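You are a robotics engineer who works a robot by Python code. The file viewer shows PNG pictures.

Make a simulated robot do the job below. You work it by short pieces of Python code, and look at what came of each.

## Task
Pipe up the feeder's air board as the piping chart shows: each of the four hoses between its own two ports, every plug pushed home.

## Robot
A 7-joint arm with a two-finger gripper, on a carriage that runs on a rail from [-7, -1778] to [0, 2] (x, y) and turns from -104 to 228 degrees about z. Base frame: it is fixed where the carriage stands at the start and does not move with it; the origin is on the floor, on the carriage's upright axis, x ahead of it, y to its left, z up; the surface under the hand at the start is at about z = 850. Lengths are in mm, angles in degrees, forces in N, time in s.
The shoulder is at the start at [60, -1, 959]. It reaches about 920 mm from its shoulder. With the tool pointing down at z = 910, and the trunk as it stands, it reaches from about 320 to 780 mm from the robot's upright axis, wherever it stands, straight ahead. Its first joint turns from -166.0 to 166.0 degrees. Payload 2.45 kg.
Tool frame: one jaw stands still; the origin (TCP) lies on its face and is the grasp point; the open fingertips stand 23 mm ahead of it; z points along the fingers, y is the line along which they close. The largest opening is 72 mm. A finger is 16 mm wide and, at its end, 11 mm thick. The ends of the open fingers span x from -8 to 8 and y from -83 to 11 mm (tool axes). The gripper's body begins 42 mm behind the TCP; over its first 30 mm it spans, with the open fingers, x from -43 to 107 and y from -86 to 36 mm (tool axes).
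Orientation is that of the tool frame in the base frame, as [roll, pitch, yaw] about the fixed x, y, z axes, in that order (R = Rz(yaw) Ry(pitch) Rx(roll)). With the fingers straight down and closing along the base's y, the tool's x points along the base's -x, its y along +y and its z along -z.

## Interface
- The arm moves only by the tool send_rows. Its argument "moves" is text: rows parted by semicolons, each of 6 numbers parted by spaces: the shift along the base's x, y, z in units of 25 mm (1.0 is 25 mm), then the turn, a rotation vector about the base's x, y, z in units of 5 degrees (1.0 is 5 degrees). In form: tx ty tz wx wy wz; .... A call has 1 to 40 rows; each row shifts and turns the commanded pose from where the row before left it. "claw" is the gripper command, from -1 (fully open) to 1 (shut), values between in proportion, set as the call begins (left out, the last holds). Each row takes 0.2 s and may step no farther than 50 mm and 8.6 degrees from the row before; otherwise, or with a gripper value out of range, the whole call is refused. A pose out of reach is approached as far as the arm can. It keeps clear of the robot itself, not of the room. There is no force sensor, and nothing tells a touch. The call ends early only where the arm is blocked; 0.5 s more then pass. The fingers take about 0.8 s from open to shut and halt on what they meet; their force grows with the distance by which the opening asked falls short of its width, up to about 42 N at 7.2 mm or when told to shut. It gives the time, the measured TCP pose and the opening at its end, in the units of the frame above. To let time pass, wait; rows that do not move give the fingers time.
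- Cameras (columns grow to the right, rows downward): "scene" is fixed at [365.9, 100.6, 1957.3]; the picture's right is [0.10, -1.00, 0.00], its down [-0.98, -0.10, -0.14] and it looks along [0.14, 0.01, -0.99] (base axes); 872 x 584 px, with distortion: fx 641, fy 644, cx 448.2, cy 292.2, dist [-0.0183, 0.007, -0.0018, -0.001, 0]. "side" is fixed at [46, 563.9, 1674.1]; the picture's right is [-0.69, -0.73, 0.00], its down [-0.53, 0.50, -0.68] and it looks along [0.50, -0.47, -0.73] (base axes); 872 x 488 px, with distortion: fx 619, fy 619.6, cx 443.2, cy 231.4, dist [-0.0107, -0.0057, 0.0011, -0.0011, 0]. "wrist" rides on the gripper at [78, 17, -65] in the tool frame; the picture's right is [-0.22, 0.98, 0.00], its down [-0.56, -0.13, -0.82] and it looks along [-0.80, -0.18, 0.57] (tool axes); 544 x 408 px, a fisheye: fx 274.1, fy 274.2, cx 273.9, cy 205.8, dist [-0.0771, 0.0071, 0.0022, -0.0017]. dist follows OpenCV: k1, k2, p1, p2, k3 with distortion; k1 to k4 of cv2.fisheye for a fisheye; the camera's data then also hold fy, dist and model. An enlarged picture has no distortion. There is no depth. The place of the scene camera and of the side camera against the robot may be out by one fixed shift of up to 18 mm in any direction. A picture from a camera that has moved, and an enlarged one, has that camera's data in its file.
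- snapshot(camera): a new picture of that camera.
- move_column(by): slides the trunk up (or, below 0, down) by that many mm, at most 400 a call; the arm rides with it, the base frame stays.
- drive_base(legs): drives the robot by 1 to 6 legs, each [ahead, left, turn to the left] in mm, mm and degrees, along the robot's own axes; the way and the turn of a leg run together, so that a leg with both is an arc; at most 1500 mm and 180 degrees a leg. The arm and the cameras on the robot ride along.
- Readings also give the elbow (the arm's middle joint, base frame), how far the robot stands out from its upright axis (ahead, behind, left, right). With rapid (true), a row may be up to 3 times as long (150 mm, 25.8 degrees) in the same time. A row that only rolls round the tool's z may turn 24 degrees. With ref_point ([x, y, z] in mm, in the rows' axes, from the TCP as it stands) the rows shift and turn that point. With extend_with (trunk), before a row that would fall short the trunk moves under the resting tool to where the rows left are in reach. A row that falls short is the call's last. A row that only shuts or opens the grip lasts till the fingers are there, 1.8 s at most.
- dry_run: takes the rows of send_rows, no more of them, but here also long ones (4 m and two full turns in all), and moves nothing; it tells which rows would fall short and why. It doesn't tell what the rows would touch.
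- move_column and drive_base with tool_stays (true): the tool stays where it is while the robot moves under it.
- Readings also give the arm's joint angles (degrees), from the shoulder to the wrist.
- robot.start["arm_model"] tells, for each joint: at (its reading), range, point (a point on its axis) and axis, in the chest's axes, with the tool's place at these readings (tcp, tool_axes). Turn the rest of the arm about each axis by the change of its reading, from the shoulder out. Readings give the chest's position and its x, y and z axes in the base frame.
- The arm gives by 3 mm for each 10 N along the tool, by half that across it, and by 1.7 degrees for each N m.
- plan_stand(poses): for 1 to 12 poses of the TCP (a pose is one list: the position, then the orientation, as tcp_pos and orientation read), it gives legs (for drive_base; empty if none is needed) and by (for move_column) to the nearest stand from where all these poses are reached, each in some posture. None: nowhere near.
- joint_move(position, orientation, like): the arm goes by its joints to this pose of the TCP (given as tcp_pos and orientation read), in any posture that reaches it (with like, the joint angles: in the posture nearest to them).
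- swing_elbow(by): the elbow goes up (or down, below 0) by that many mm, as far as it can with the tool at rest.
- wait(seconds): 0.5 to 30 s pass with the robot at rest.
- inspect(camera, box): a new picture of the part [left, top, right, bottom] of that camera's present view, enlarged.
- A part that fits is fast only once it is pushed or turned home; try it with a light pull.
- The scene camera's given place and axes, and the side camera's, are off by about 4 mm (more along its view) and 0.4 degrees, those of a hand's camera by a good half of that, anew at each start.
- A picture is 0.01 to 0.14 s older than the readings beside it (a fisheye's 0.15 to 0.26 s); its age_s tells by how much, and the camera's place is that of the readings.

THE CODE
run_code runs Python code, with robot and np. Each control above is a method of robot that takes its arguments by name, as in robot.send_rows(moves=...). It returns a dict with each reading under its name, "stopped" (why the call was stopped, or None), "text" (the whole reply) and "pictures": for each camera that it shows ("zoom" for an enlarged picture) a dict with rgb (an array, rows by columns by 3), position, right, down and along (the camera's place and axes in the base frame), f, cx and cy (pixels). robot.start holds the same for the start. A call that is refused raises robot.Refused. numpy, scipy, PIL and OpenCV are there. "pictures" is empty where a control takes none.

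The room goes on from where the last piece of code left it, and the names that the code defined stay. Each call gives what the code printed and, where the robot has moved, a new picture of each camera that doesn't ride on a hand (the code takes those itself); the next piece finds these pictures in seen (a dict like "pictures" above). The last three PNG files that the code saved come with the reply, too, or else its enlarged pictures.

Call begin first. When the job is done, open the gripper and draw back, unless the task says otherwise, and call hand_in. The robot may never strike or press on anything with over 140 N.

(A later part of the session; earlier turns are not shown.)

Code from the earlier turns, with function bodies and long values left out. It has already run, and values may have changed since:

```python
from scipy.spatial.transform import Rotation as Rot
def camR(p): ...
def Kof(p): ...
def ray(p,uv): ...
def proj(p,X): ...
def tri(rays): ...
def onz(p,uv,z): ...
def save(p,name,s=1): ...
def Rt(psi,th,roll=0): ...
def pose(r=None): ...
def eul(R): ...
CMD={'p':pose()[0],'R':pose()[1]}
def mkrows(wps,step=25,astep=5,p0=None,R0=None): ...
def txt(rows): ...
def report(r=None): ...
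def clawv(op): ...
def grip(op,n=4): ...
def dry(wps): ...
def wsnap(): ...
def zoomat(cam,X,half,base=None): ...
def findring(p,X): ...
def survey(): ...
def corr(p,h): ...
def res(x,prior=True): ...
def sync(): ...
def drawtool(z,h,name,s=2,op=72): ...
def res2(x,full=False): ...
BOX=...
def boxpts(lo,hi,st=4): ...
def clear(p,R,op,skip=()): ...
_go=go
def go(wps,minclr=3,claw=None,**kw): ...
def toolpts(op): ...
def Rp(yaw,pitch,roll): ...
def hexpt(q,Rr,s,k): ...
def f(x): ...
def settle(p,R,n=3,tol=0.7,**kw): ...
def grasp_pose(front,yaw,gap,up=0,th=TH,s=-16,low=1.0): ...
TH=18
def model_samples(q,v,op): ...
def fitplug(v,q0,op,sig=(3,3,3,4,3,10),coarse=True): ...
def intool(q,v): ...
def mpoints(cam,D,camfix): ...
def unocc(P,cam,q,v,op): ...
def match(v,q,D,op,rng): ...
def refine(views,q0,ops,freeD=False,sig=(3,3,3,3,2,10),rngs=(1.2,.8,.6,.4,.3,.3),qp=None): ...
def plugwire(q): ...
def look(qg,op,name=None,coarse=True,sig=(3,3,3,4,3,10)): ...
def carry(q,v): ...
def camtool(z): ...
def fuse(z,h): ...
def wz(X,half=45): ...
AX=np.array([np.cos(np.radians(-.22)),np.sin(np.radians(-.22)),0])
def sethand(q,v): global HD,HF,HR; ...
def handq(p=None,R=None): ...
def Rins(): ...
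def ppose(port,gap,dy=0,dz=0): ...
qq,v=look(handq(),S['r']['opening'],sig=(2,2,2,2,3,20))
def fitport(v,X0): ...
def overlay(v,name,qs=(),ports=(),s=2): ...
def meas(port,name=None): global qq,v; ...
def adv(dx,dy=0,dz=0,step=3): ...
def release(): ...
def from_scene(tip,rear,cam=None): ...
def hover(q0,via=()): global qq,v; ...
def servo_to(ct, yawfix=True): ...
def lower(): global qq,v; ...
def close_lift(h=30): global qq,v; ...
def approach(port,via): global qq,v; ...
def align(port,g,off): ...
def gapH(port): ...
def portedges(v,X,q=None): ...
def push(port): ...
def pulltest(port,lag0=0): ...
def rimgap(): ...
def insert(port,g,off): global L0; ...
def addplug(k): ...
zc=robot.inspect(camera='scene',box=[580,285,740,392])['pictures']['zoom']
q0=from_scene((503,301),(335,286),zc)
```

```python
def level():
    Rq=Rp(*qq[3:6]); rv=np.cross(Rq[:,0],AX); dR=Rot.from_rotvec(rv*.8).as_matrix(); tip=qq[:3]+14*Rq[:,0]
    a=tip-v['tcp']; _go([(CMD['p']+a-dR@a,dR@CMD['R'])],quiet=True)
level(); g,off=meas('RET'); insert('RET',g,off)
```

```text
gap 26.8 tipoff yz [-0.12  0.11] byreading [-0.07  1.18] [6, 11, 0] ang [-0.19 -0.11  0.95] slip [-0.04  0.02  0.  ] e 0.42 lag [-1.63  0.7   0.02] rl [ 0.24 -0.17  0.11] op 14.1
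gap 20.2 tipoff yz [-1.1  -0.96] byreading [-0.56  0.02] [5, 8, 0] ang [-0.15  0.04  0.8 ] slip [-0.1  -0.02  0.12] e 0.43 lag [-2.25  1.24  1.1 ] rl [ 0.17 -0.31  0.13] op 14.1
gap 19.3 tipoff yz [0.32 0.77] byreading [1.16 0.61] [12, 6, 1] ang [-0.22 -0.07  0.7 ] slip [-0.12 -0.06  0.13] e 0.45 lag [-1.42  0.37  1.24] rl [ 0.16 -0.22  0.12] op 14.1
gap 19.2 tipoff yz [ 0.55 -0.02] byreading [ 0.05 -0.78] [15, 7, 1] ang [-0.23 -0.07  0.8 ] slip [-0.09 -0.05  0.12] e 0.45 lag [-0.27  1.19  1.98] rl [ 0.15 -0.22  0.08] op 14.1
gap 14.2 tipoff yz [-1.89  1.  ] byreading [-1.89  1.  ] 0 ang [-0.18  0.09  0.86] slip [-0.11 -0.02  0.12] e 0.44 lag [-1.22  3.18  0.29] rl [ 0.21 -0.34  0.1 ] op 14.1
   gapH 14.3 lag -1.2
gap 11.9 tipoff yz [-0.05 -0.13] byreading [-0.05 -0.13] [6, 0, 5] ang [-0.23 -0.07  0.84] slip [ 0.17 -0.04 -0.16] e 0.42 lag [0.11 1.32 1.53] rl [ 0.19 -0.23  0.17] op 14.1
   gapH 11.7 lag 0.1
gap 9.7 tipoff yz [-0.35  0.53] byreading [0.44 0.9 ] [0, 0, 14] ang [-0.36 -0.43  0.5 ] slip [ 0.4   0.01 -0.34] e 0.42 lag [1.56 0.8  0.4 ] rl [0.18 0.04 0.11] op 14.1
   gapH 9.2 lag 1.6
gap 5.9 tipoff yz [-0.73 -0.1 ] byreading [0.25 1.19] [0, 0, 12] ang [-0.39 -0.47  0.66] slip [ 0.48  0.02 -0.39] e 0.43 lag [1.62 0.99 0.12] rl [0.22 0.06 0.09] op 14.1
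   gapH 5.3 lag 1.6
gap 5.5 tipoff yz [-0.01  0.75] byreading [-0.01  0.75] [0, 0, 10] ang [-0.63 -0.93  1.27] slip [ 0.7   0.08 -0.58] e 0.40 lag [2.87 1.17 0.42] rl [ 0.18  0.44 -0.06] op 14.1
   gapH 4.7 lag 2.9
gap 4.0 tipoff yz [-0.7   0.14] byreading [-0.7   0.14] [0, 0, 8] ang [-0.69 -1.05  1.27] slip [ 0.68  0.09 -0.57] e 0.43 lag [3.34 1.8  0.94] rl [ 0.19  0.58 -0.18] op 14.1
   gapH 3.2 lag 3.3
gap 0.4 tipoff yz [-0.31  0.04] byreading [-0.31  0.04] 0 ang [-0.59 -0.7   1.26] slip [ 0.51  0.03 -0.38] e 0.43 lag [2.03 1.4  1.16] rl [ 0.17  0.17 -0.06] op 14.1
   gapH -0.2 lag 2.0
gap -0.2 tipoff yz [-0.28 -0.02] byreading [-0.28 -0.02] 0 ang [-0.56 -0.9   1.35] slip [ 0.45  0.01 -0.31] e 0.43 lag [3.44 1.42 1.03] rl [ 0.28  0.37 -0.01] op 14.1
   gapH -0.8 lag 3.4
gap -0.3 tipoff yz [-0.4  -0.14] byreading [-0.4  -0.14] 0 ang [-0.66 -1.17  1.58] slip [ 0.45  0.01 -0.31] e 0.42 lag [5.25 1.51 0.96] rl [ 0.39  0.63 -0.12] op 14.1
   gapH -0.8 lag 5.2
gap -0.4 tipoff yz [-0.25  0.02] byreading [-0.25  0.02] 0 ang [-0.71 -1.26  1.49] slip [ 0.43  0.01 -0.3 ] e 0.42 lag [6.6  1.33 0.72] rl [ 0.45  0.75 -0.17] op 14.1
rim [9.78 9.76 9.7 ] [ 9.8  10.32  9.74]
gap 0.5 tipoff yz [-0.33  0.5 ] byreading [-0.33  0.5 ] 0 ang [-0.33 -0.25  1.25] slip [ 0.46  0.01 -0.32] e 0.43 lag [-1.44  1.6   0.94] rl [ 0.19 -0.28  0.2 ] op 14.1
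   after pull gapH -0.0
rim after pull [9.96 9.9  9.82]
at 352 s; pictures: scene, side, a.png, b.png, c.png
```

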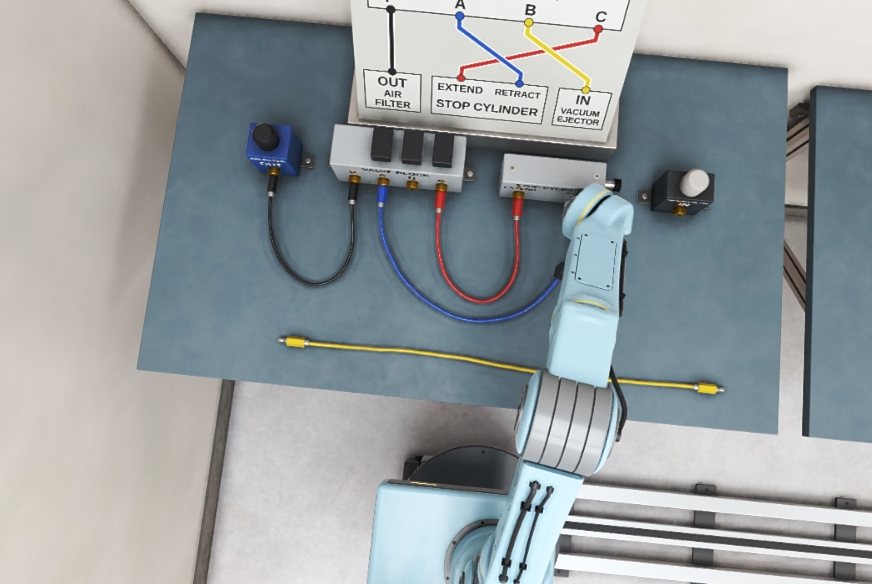

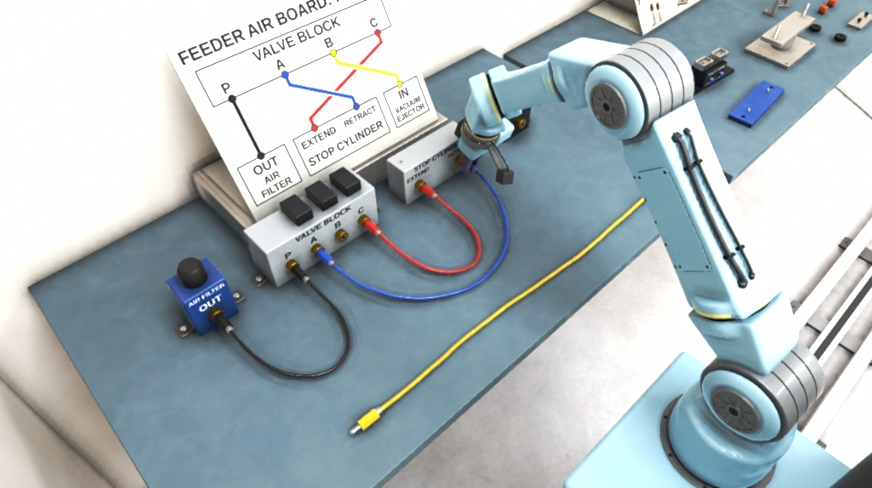

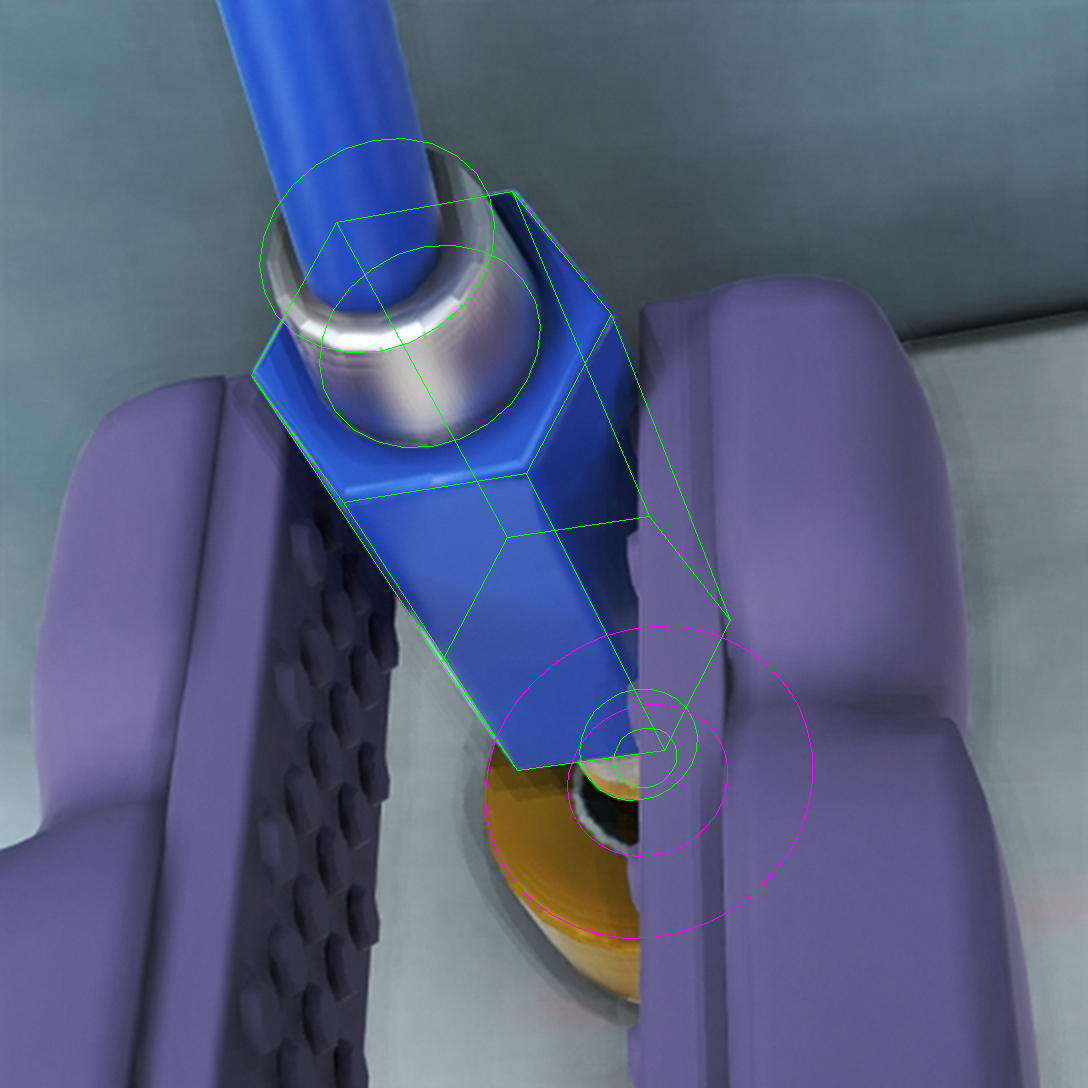

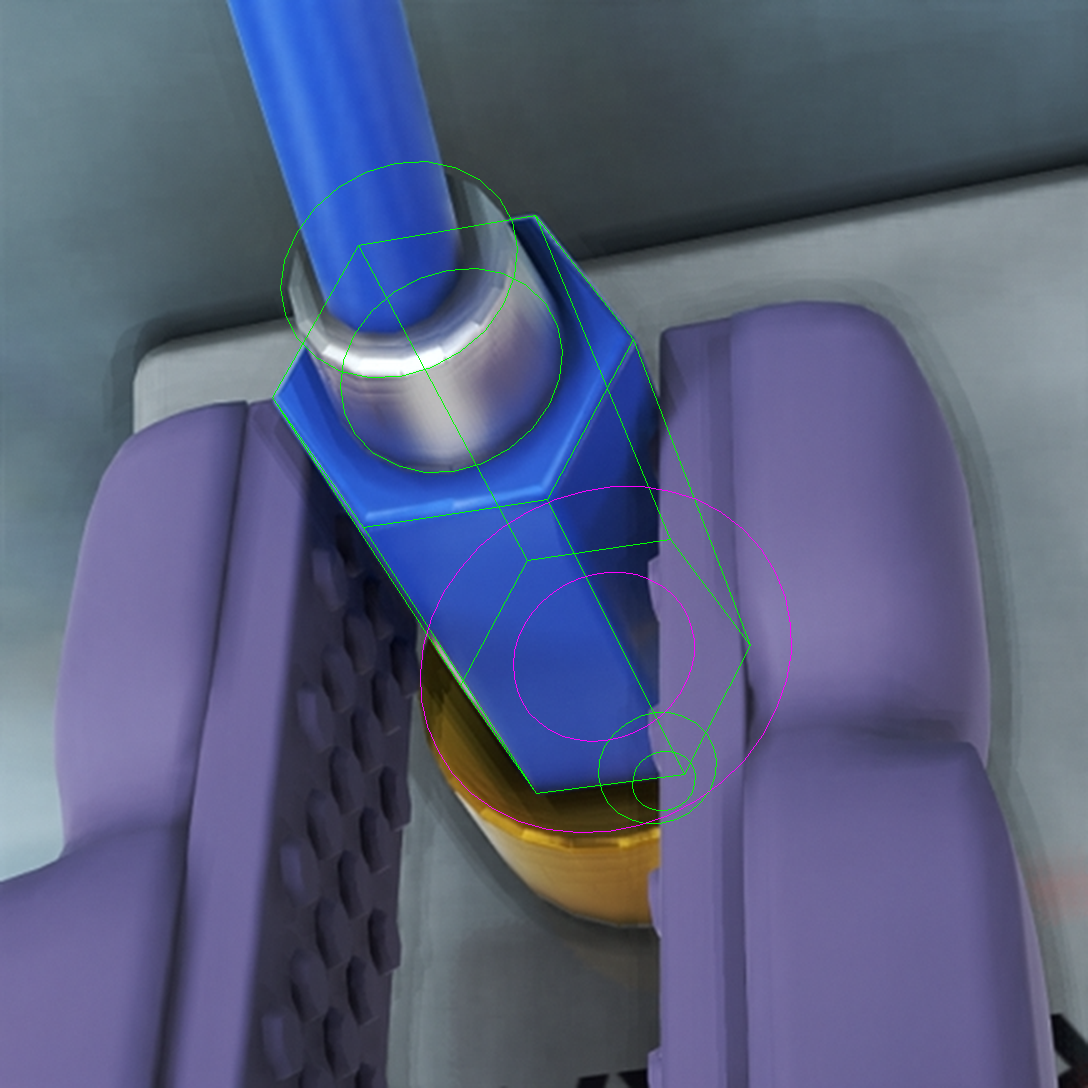

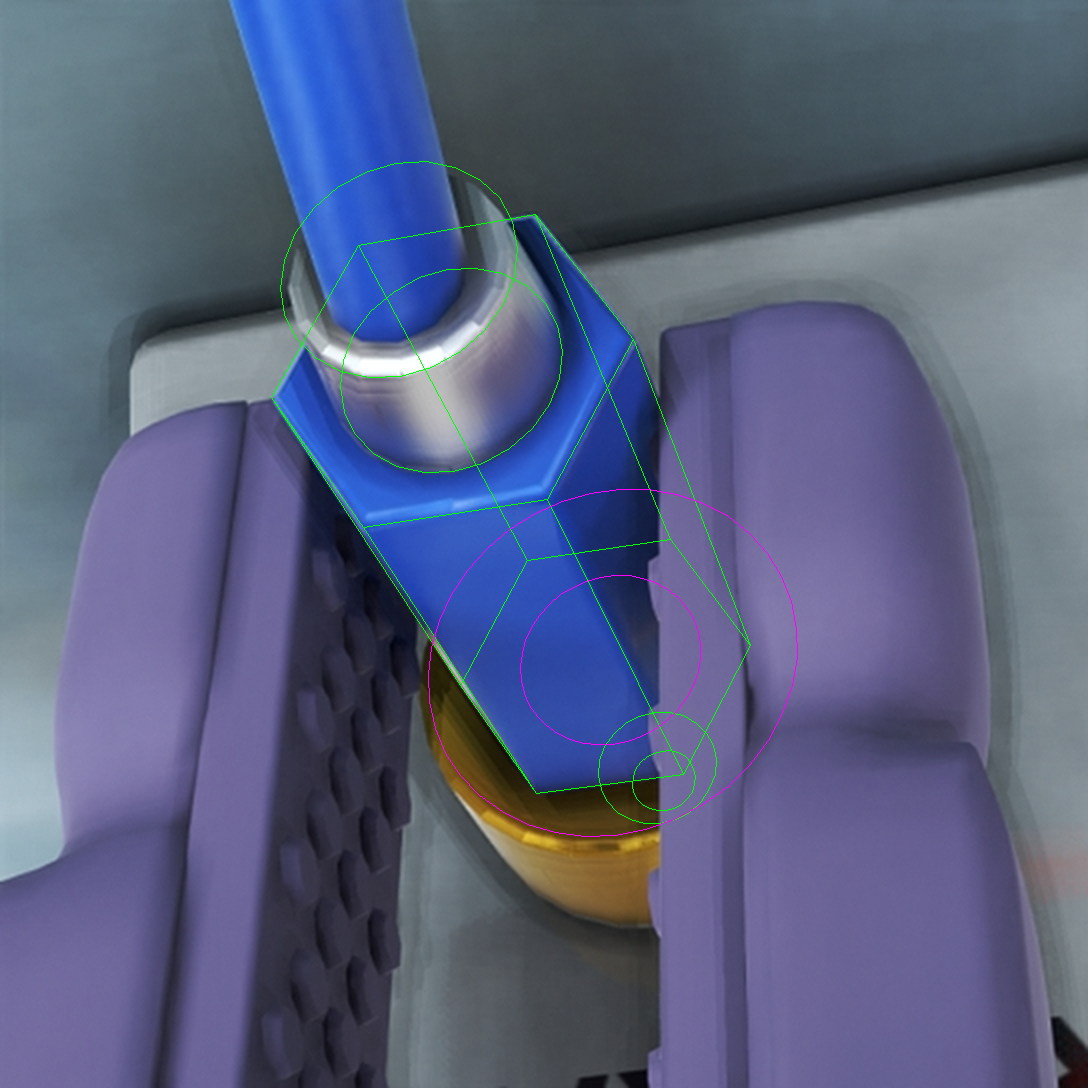

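```python
release(); addplug('RET')
zc=robot.inspect(camera='scene',box=[640,335,800,442])['pictures']['zoom']; save(zc,'c.png')
q0=from_scene((725,389.5),(695,386)); print(q0)
p,R=grasp_pose(q0[:3],q0[3],4,th=TH); print(dry([((560,-200,990),Rt(-45,TH)),(p+[0,0,70],R),(p,R)]))
```

```text
t 353.4 tcp [668.2 -79.7 907.2] err [-0.43 -0.25  0.32] rerr [-0.09 -0.02  0.22] open 28.3 j [3.5, 38.7, -7.2, 89.8, 1.3, 40.9, -27.7] stop None
t 355.8 tcp [652.1 -78.3 955.1] err [-0.53 -2.85 -1.78] rerr [-0.19 -0.02  0.19] open 28.3 j [2.5, 33.3, -8.3, 90.8, -1.3, 46.1, -27.9] stop None
[ 403.35 -351.54  857.    -91.2     0.      0.  ]
every row is in reach
at 356 s; pictures: scene, side, c.png
```

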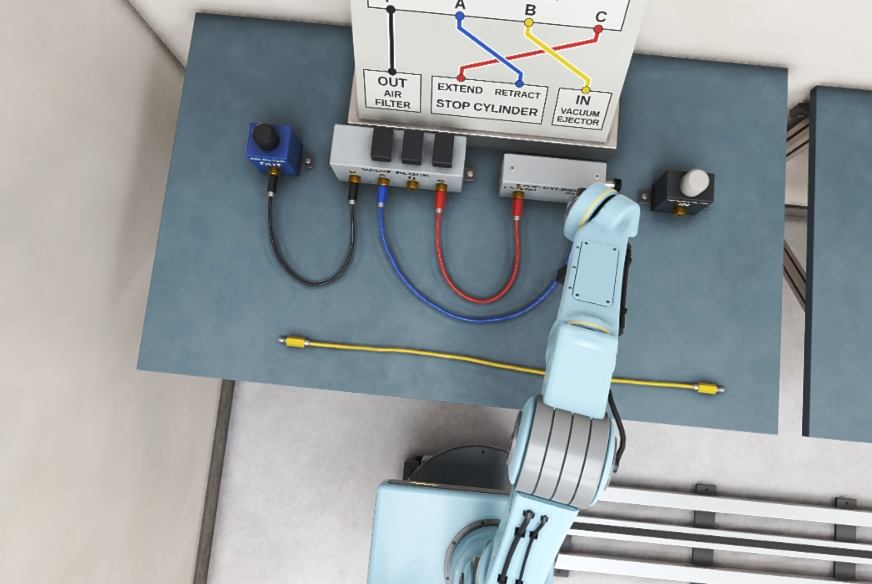

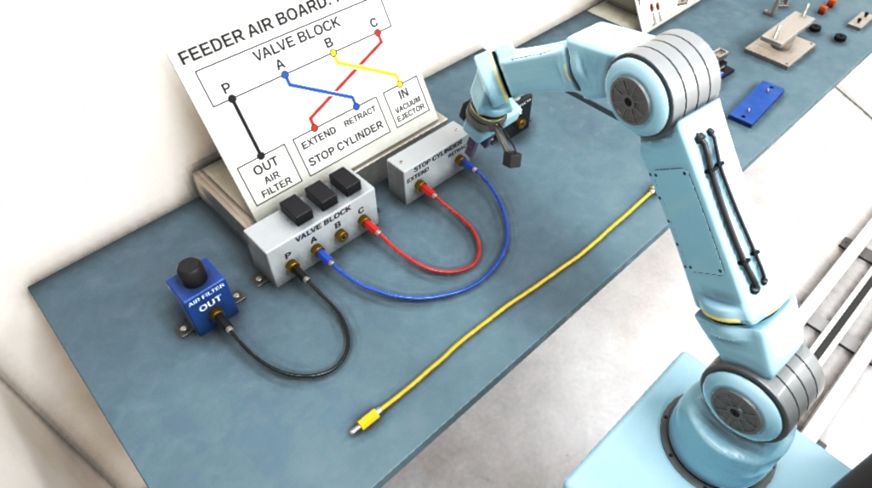

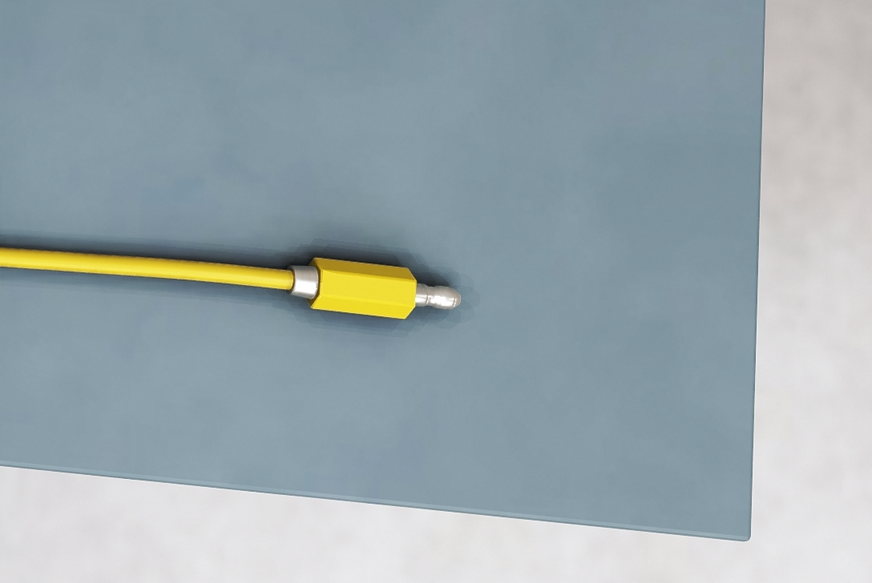

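```python
BOX['table']=([330,-480,700],[980,680,846])
q0=from_scene((462,299),(292,280),zc); q0[1]+=3; print(q0)
hover(q0,[((560,-200,990),Rt(-45,TH))])
lower()
```

```text
[ 402.33 -347.66  857.    -90.78    0.      0.  ]
t 361.5 tcp [ 415.3 -324.   896.7] err [ 0.58  1.87 -0.65] rerr [-0.1   0.    0.28] open 28.3 j [5.0, 33.5, -42.7, 115.5, 9.7, 32.0, 27.1] stop None
q [ 402.72 -344.33  857.74  -90.5     0.53   -0.19] score 0.63 e 0.47 centre_t [  6.62 -13.15  38.63] dir_t [-0.953, 0.001, 0.302] axis above corner -14.43
q [ 402.92 -344.34  858.11  -90.55    0.33    0.93] score 0.62 e 0.45 centre_t [  4.09 -11.03  26.26] dir_t [-0.952, 0.0, 0.305] axis above corner -1.89
q [ 402.99 -345.71  857.67  -90.95   -0.06   -0.26] score 0.61 e 0.38 centre_t [ -2.34 -10.24  18.96] dir_t [-0.95, -0.007, 0.311] axis above corner 7.04
t 365.2 tcp [ 412.7 -322.9  874.2] err [-0.9  -2.41 -1.89] rerr [-0.3  -0.01  0.24] open 28.7 j [6.5, 35.0, -40.5, 117.3, 12.5, 27.9, 27.2] stop None
at 365 s; pictures: scene, side, a.png
```

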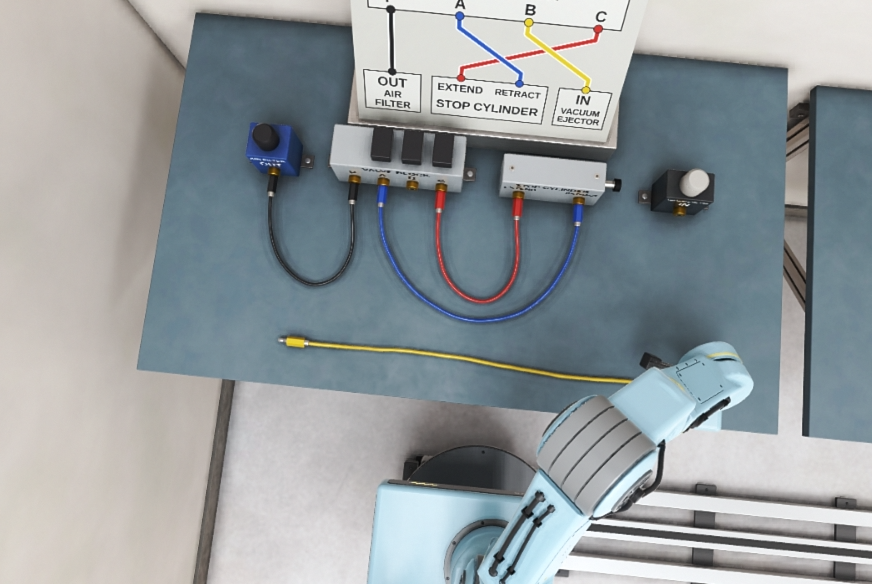

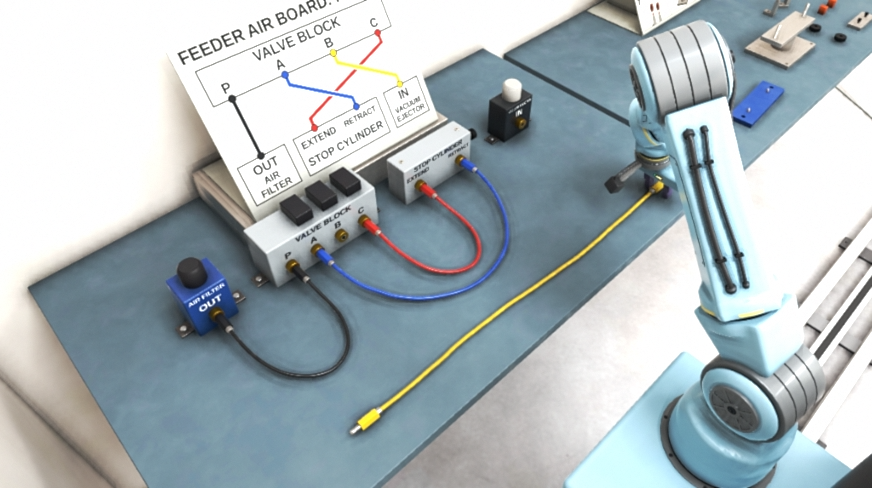

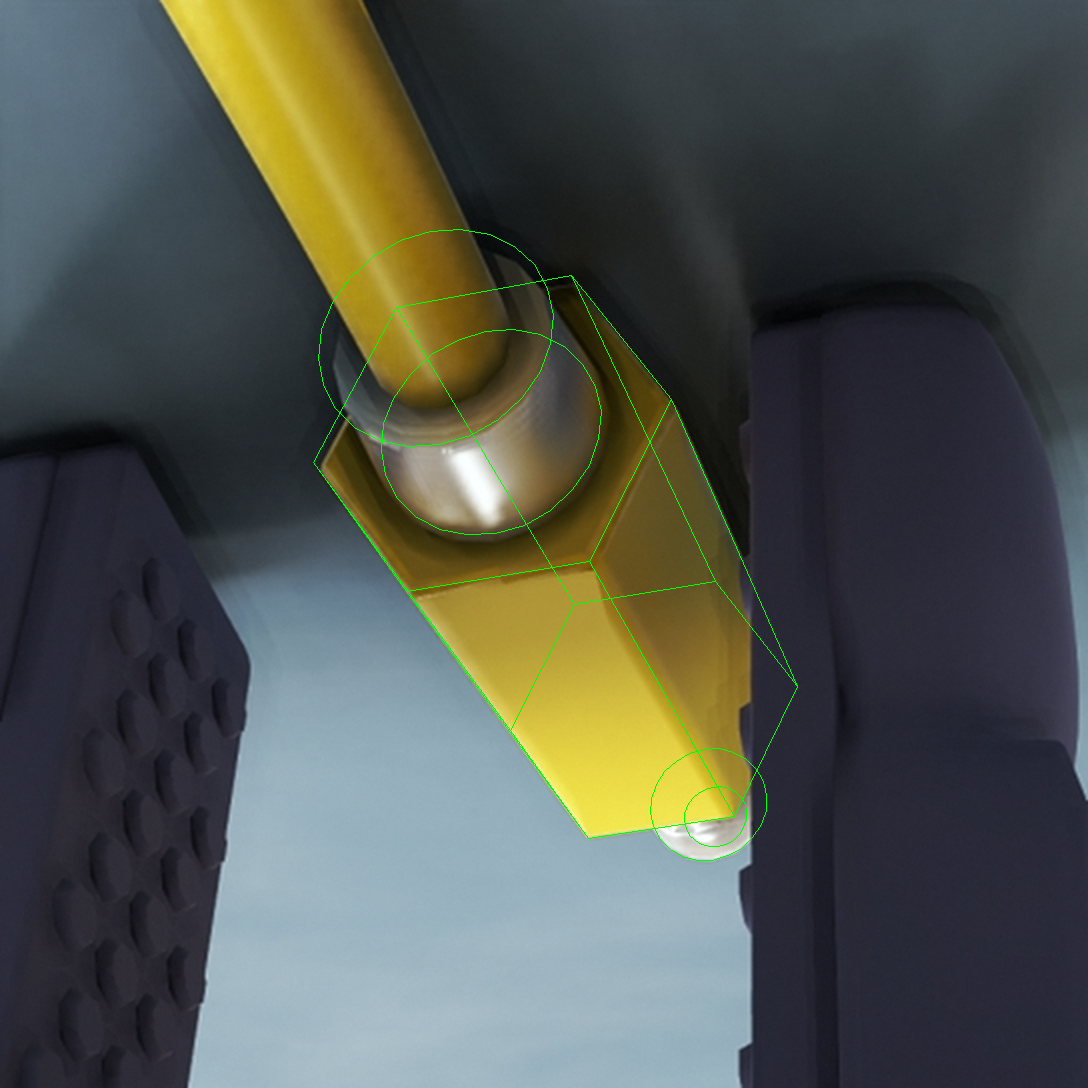

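```python
close_lift(32)
g,off=approach('IN',[((490,-320,912),Rt(-65,TH)),((570,-285,910),Rt(-28,TH))])
```

```text
t 366.4 tcp [ 412.5 -322.8  876.9] err [ 0.55 -1.88 -0.53] rerr [-0.3  -0.01  0.24] open 19.1 j [6.4, 34.9, -40.7, 117.2, 12.3, 28.1, 27.2] stop None
t 368.0 tcp [ 412.5 -322.8  877. ] err [ 0.55 -1.88 -0.43] rerr [-0.3  -0.01  0.24] open 14.6 j [6.4, 34.9, -40.7, 117.2, 12.3, 28.1, 27.2] stop None
q [ 404.7  -346.24  888.44  -91.05   -0.6    -1.06] score 0.63 e 0.37 centre_t [-2.59 -7.68 20.99] dir_t [-0.947, -0.008, 0.321] axis above corner 5.20
t 377.2 tcp [ 637.8 -254.7  903.4] err [ 0.27 -1.31 -1.34] rerr [ 0.19 -0.27  0.15] open 14.6 j [28.7, 41.3, 4.2, 85.7, -1.6, 42.2, -43.7] stop None
settled [ 638.6 -252.2  905.4] err [1.07 1.19 0.66] [-0.47  0.03  0.13] open 14.6
q [ 662.08 -261.63  886.18   -0.53   -0.     -1.26] score 0.73 e 0.43 centre_t [-1.91 -7.47 20.33] dir_t [-0.948, -0.012, 0.32] axis above corner 5.69
gap 27.6 tipoff yz [ 0.24 -0.65] byreading [-0.48  0.49] [13, 11, 0] ang [-0.57 -0.04 -1.32] slip [-0.04 -0.06  0.11] e 0.37 lag [-2.14  0.76  0.33] rl [-0.18 -0.28  0.33] op 14.6
at 379 s; pictures: scene, side, b.png, a.png
```

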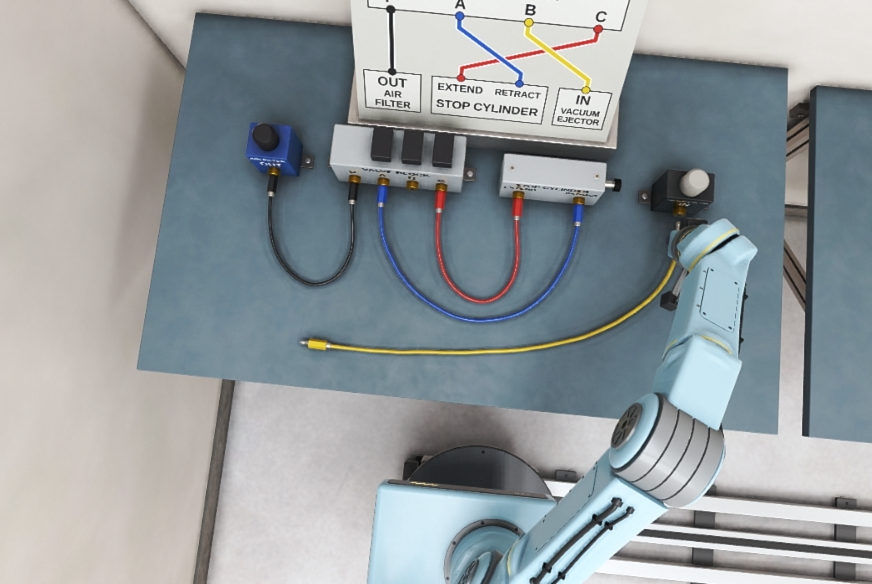

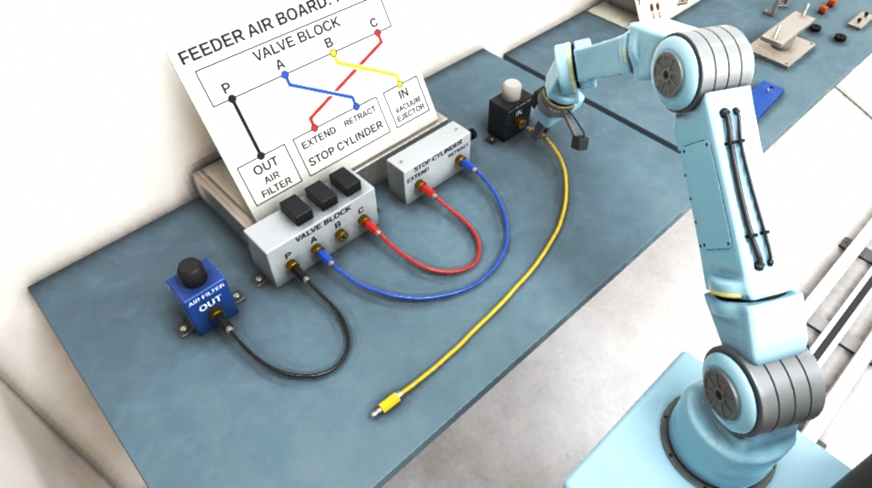

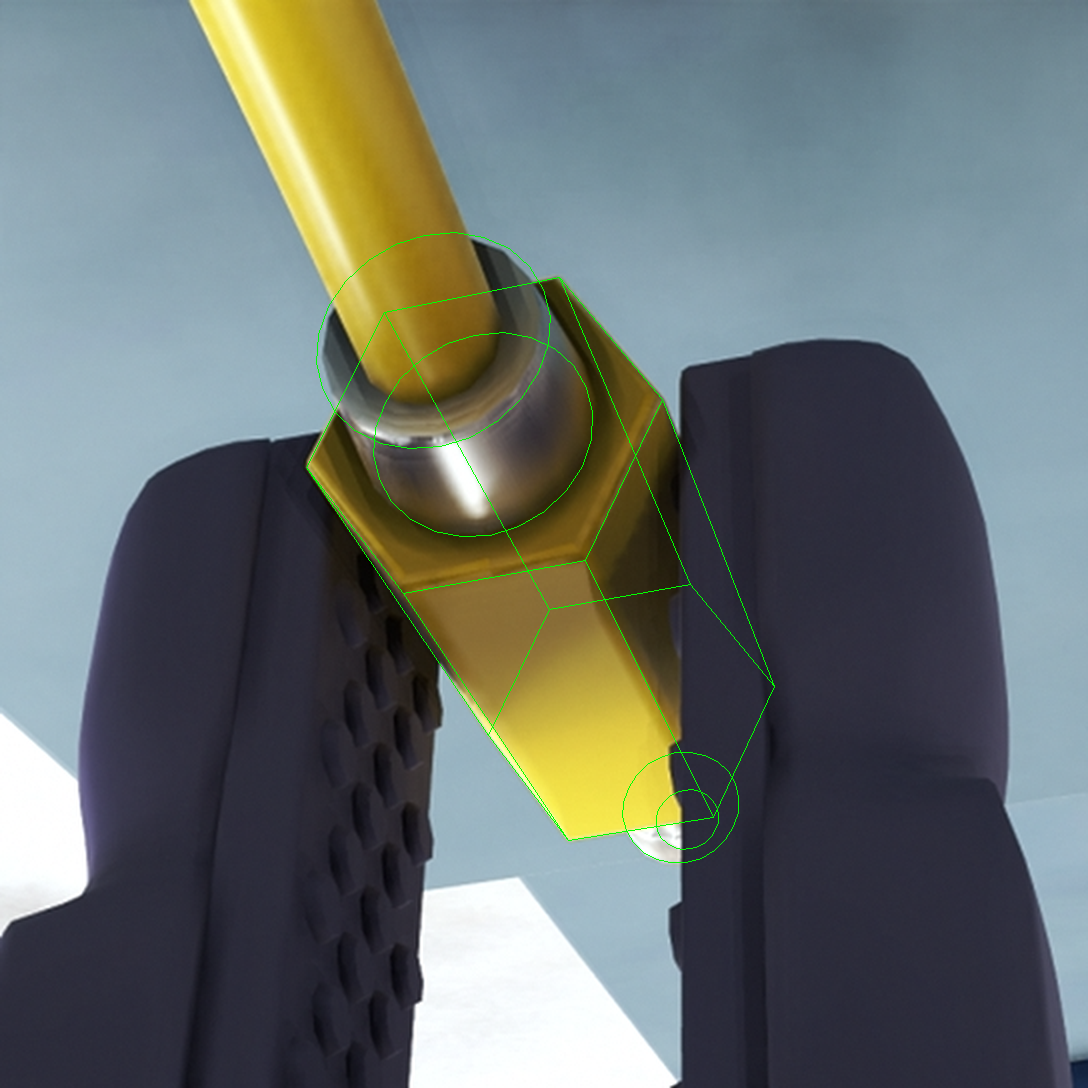

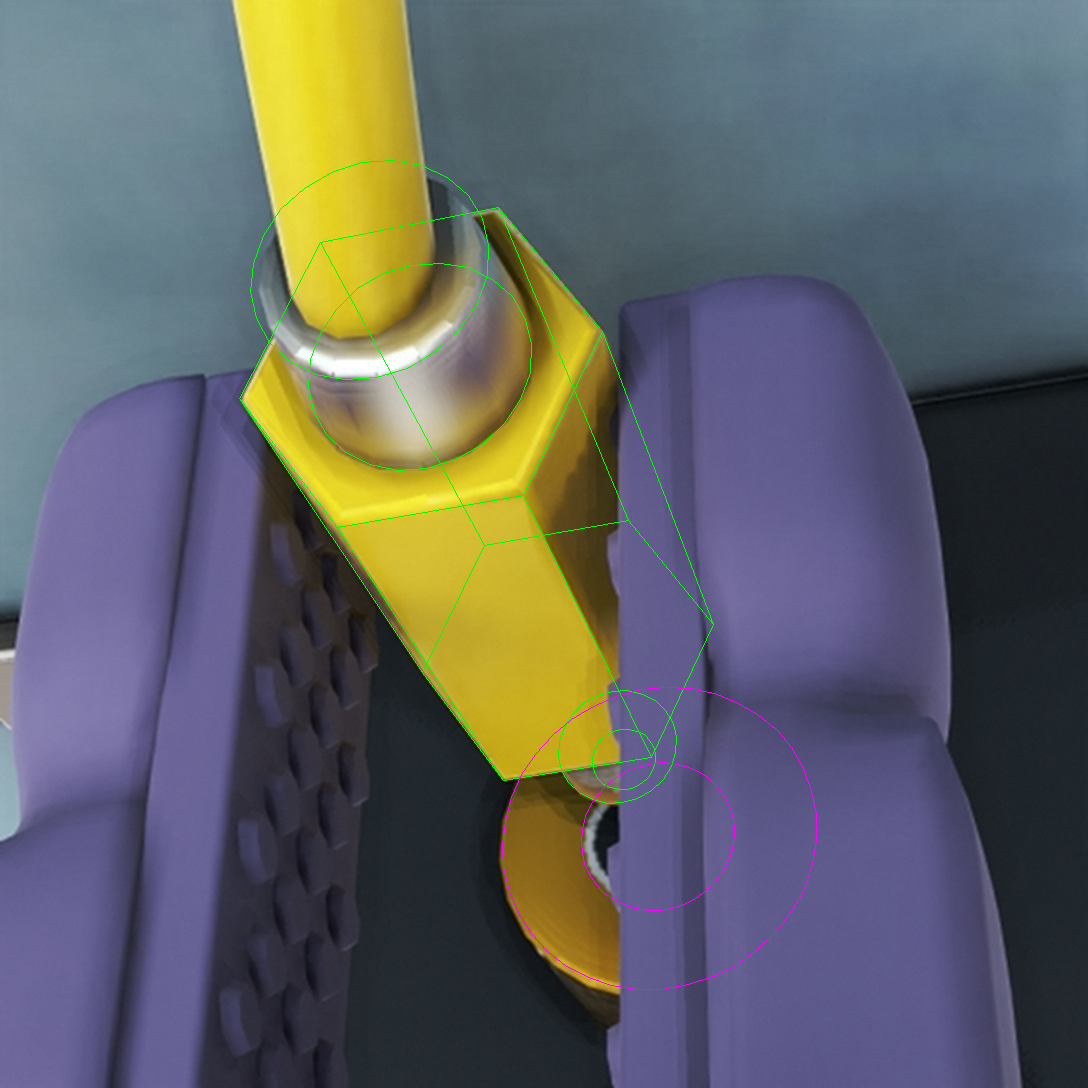

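```python
insert('IN',g,off)
```

```text
gap 21.0 tipoff yz [ 0.16 -0.38] byreading [ 0.67 -0.49] [14, 8, 2] ang [-0.59 -0.02 -1.26] slip [-0.07 -0.05  0.1 ] e 0.36 lag [-2.08 -0.61  1.87] rl [-0.14 -0.29  0.31] op 14.6
gap 19.4 tipoff yz [-0.12  1.24] byreading [-0.12  1.24] [0, 4, 4] ang [-0.58  0.04 -1.34] slip [-0.06 -0.07  0.13] e 0.36 lag [-1.16  0.    0.49] rl [-0.17 -0.36  0.3 ] op 14.6
gap 17.8 tipoff yz [-0.26 -0.66] byreading [-0.63  0.15] [10, 6, 3] ang [-0.58 -0.01 -1.39] slip [-0.07 -0.04  0.11] e 0.36 lag [-1.38  0.62  0.5 ] rl [-0.17 -0.28  0.28] op 14.6
gap 17.7 tipoff yz [-0.1   0.27] byreading [-0.13 -0.1 ] [7, 4, 2] ang [-0.52 -0.04 -1.35] slip [-0.08 -0.07  0.17] e 0.37 lag [-1.13  0.34  1.25] rl [-0.21 -0.28  0.35] op 14.6
gap 13.0 tipoff yz [-0.05  1.03] byreading [-0.05  1.03] [7, 2, 0] ang [-0.51  0.1  -1.54] slip [-0.05 -0.03  0.09] e 0.37 lag [-1.89  0.25  0.26] rl [-0.24 -0.33  0.28] op 14.6
   gapH 13.1 lag -1.9
gap 9.9 tipoff yz [0.   0.97] byreading [0.   0.97] [2, 0, 6] ang [-0.34  0.15 -1.42] slip [-0.03  0.03  0.  ] e 0.36 lag [-1.    0.36  0.38] rl [-0.17 -0.31  0.4 ] op 14.6
   gapH 9.9 lag -1.0
gap 6.1 tipoff yz [0.45 0.86] byreading [0.45 0.86] [0, 0, 10] ang [-0.53 -0.2  -1.21] slip [-0.08 -0.03  0.09] e 0.38 lag [-0.92 -0.23  0.18] rl [-0.05  0.03  0.25] op 14.6
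   gapH 6.2 lag -0.9
gap 5.7 tipoff yz [-0.41  0.29] byreading [-0.41  0.29] [0, 0, 10] ang [-0.46 -0.34 -1.29] slip [-0.07 -0.    0.08] e 0.37 lag [2.62 0.63 0.69] rl [-0.16  0.18  0.28] op 14.6
   gapH 5.8 lag 2.6
gap 2.5 tipoff yz [-0.31  0.95] byreading [-0.31  0.95] 0 ang [-0.45 -0.32 -1.34] slip [-0.07 -0.01  0.08] e 0.36 lag [1.47 0.53 0.02] rl [-0.13  0.16  0.26] op 14.6
   gapH 2.6 lag 1.5
gap 0.8 tipoff yz [-1.04 -0.37] byreading [-1.04 -0.37] 0 ang [-0.54 -0.3  -1.38] slip [-0.06 -0.01  0.1 ] e 0.36 lag [1.82 1.16 1.37] rl [-0.17  0.1   0.15] op 14.6
   gapH 0.9 lag 1.8
gap 0.4 tipoff yz [0.11 0.58] byreading [0.11 0.58] 0 ang [-0.57 -0.51 -1.25] slip [-0.06  0.01  0.1 ] e 0.36 lag [3.34 0.07 0.26] rl [-0.03  0.31  0.15] op 14.6
   gapH 0.5 lag 3.3
gap 0.6 tipoff yz [-0.72  0.08] byreading [-0.72  0.08] 0 ang [-0.52 -0.72 -1.12] slip [-0.06  0.04  0.12] e 0.36 lag [5.42 0.95 0.58] rl [0.11 0.55 0.1 ] op 14.6
   gapH 0.7 lag 5.4
rim [9.8  8.14 8.18] [9.8  8.14 8.18]
gap 0.8 tipoff yz [-0.24  0.41] byreading [-0.24  0.41] 0 ang [-0.23  0.39 -1.48] slip [-0.08 -0.01  0.12] e 0.35 lag [-3.03  0.53  1.02] rl [-0.29 -0.54  0.39] op 14.6
   after pull gapH 0.9
rim after pull [10.02  8.44  8.2 ]
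at 394 s; pictures: scene, side, a.png, b.png, c.png
```

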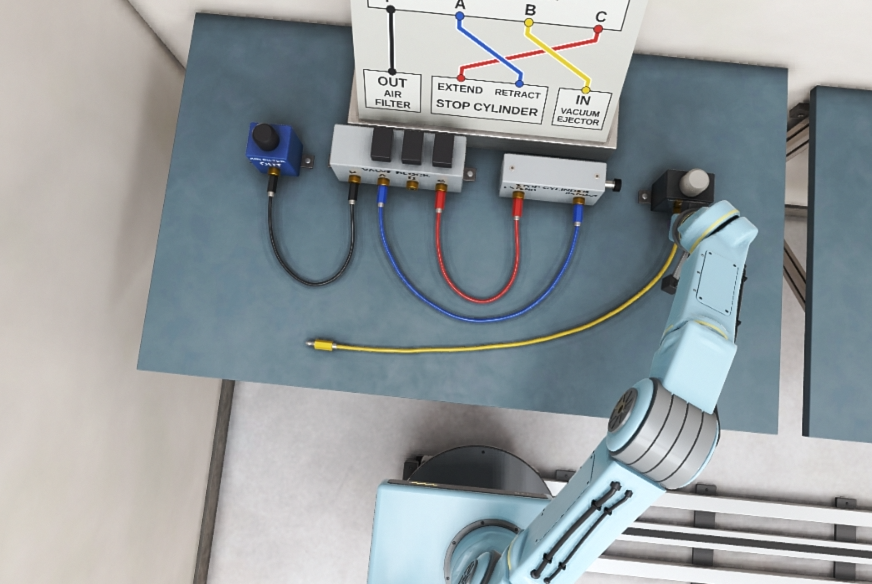

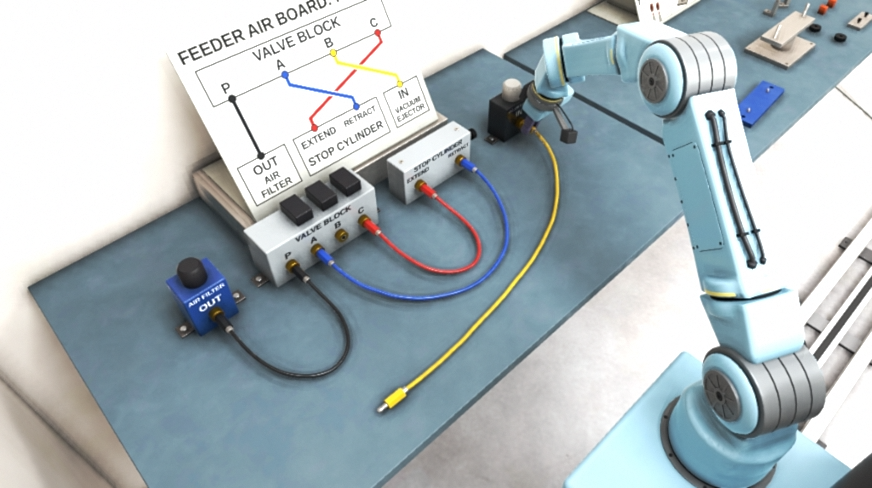

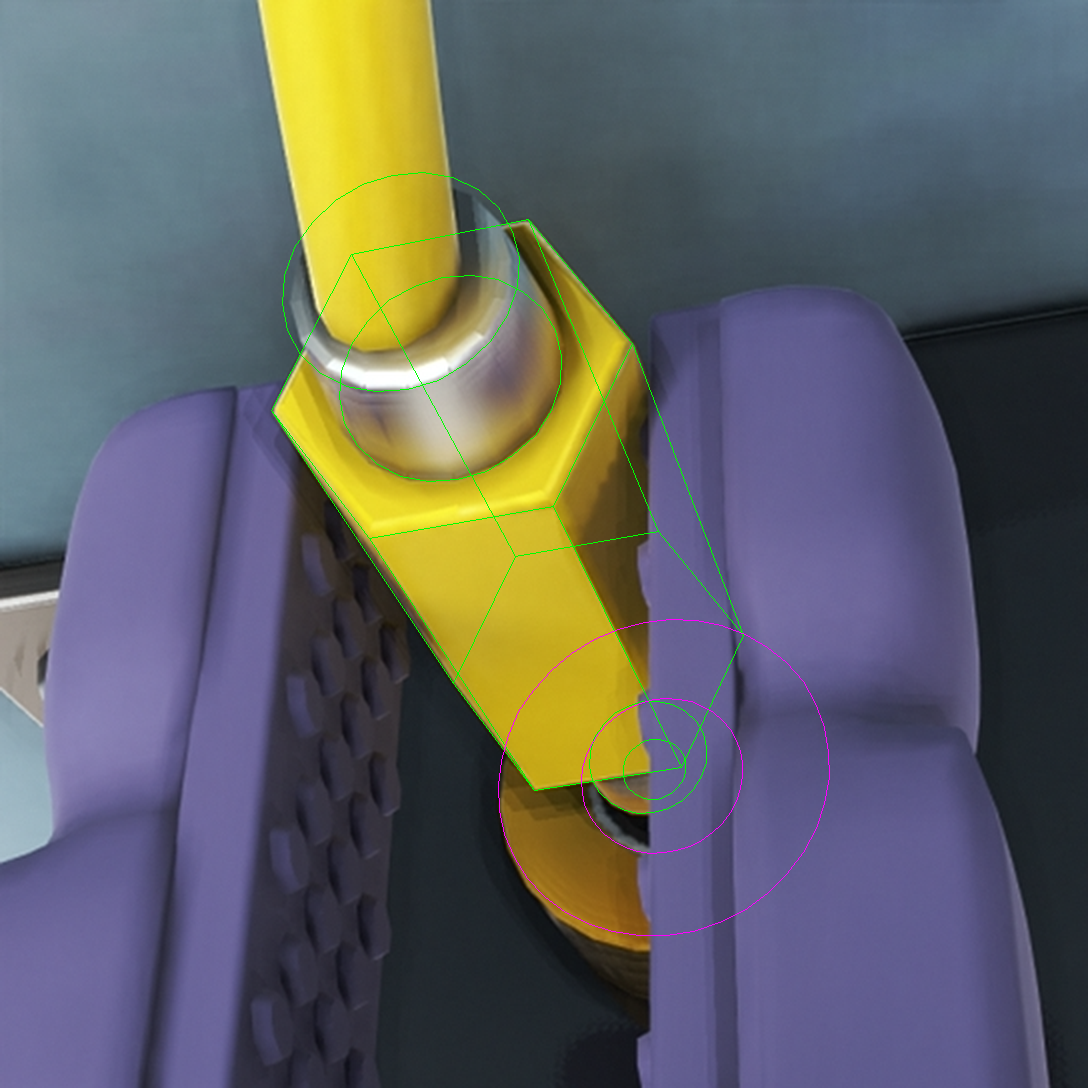

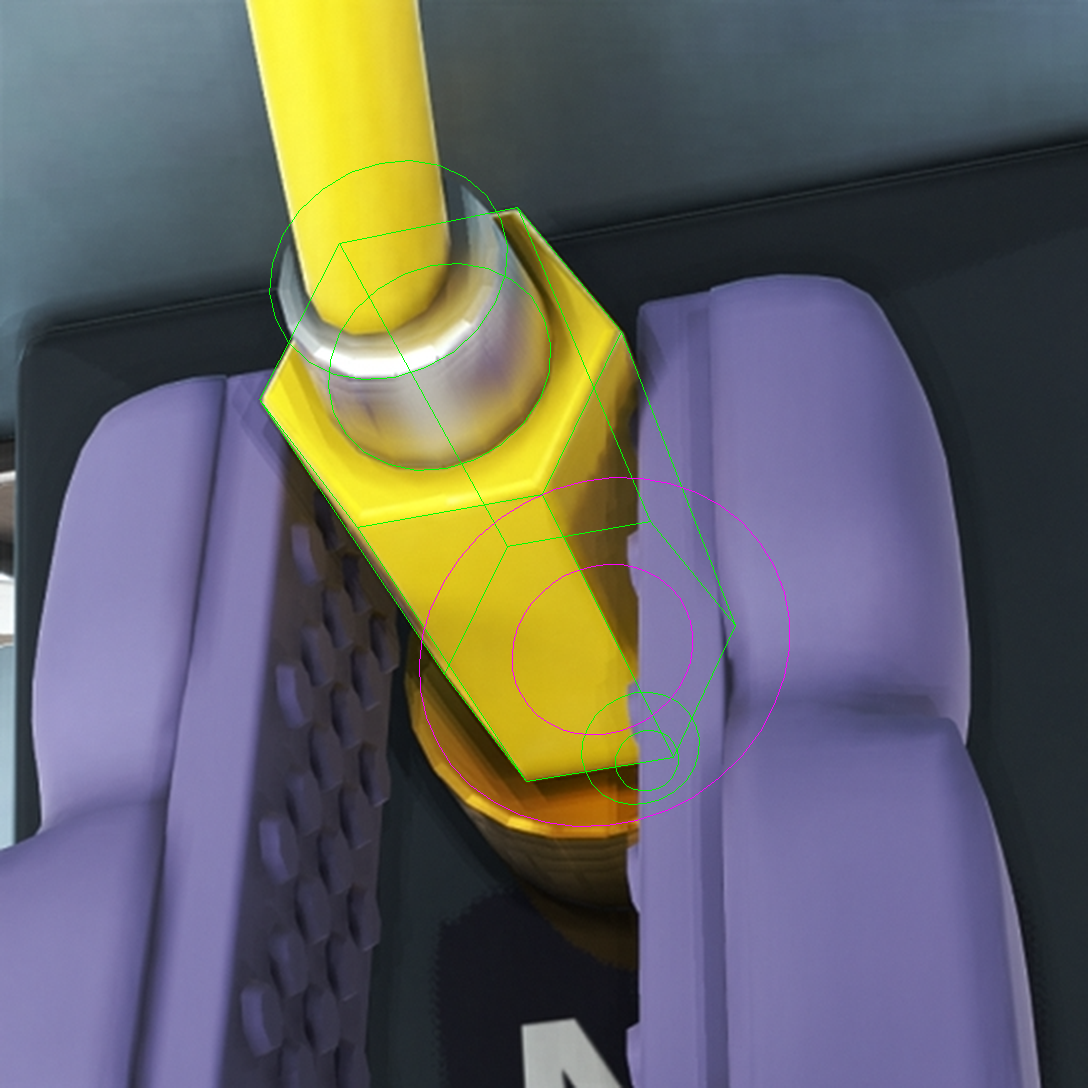

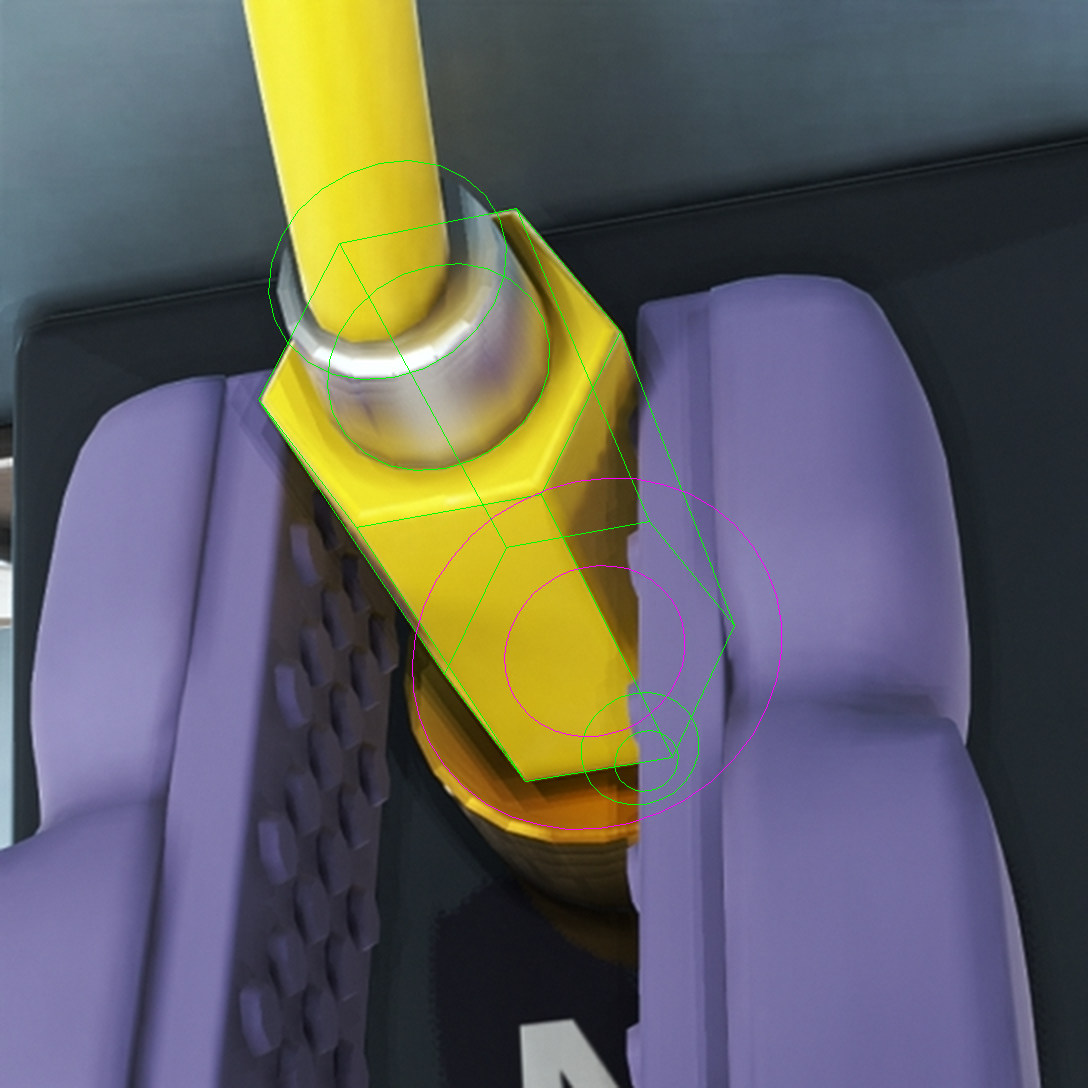

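```python
release(); addplug('IN')
go([((570,-150,1000),Rt(10,TH))])
zc=robot.inspect(camera='scene',box=[250,290,410,397])['pictures']['zoom']; save(zc,'c.png')
```

```text
t 395.7 tcp [ 665.4 -251.6  903.9] err [ 0.53  1.67 -1.68] rerr [-0.11 -0.15  0.47] open 28.5 j [26.2, 44.5, 2.7, 78.7, -3.9, 46.7, -42.5] stop None
t 397.9 tcp [ 648.  -249.5  953.6] err [-0.87 -0.23 -1.98] rerr [-0.2  -0.15  0.44] open 28.5 j [26.5, 38.9, 2.5, 80.5, -5.2, 51.2, -43.5] stop None
t 399.5 tcp [ 572.2 -151.   997. ] err [ 2.2 -1.  -3. ] rerr [ 0.04 -0.2   0.4 ] open 28.5 j [25.0, 23.0, 7.5, 100.8, -3.6, 47.2, -47.1] stop None
at 399 s; pictures: scene, side, c.png
```

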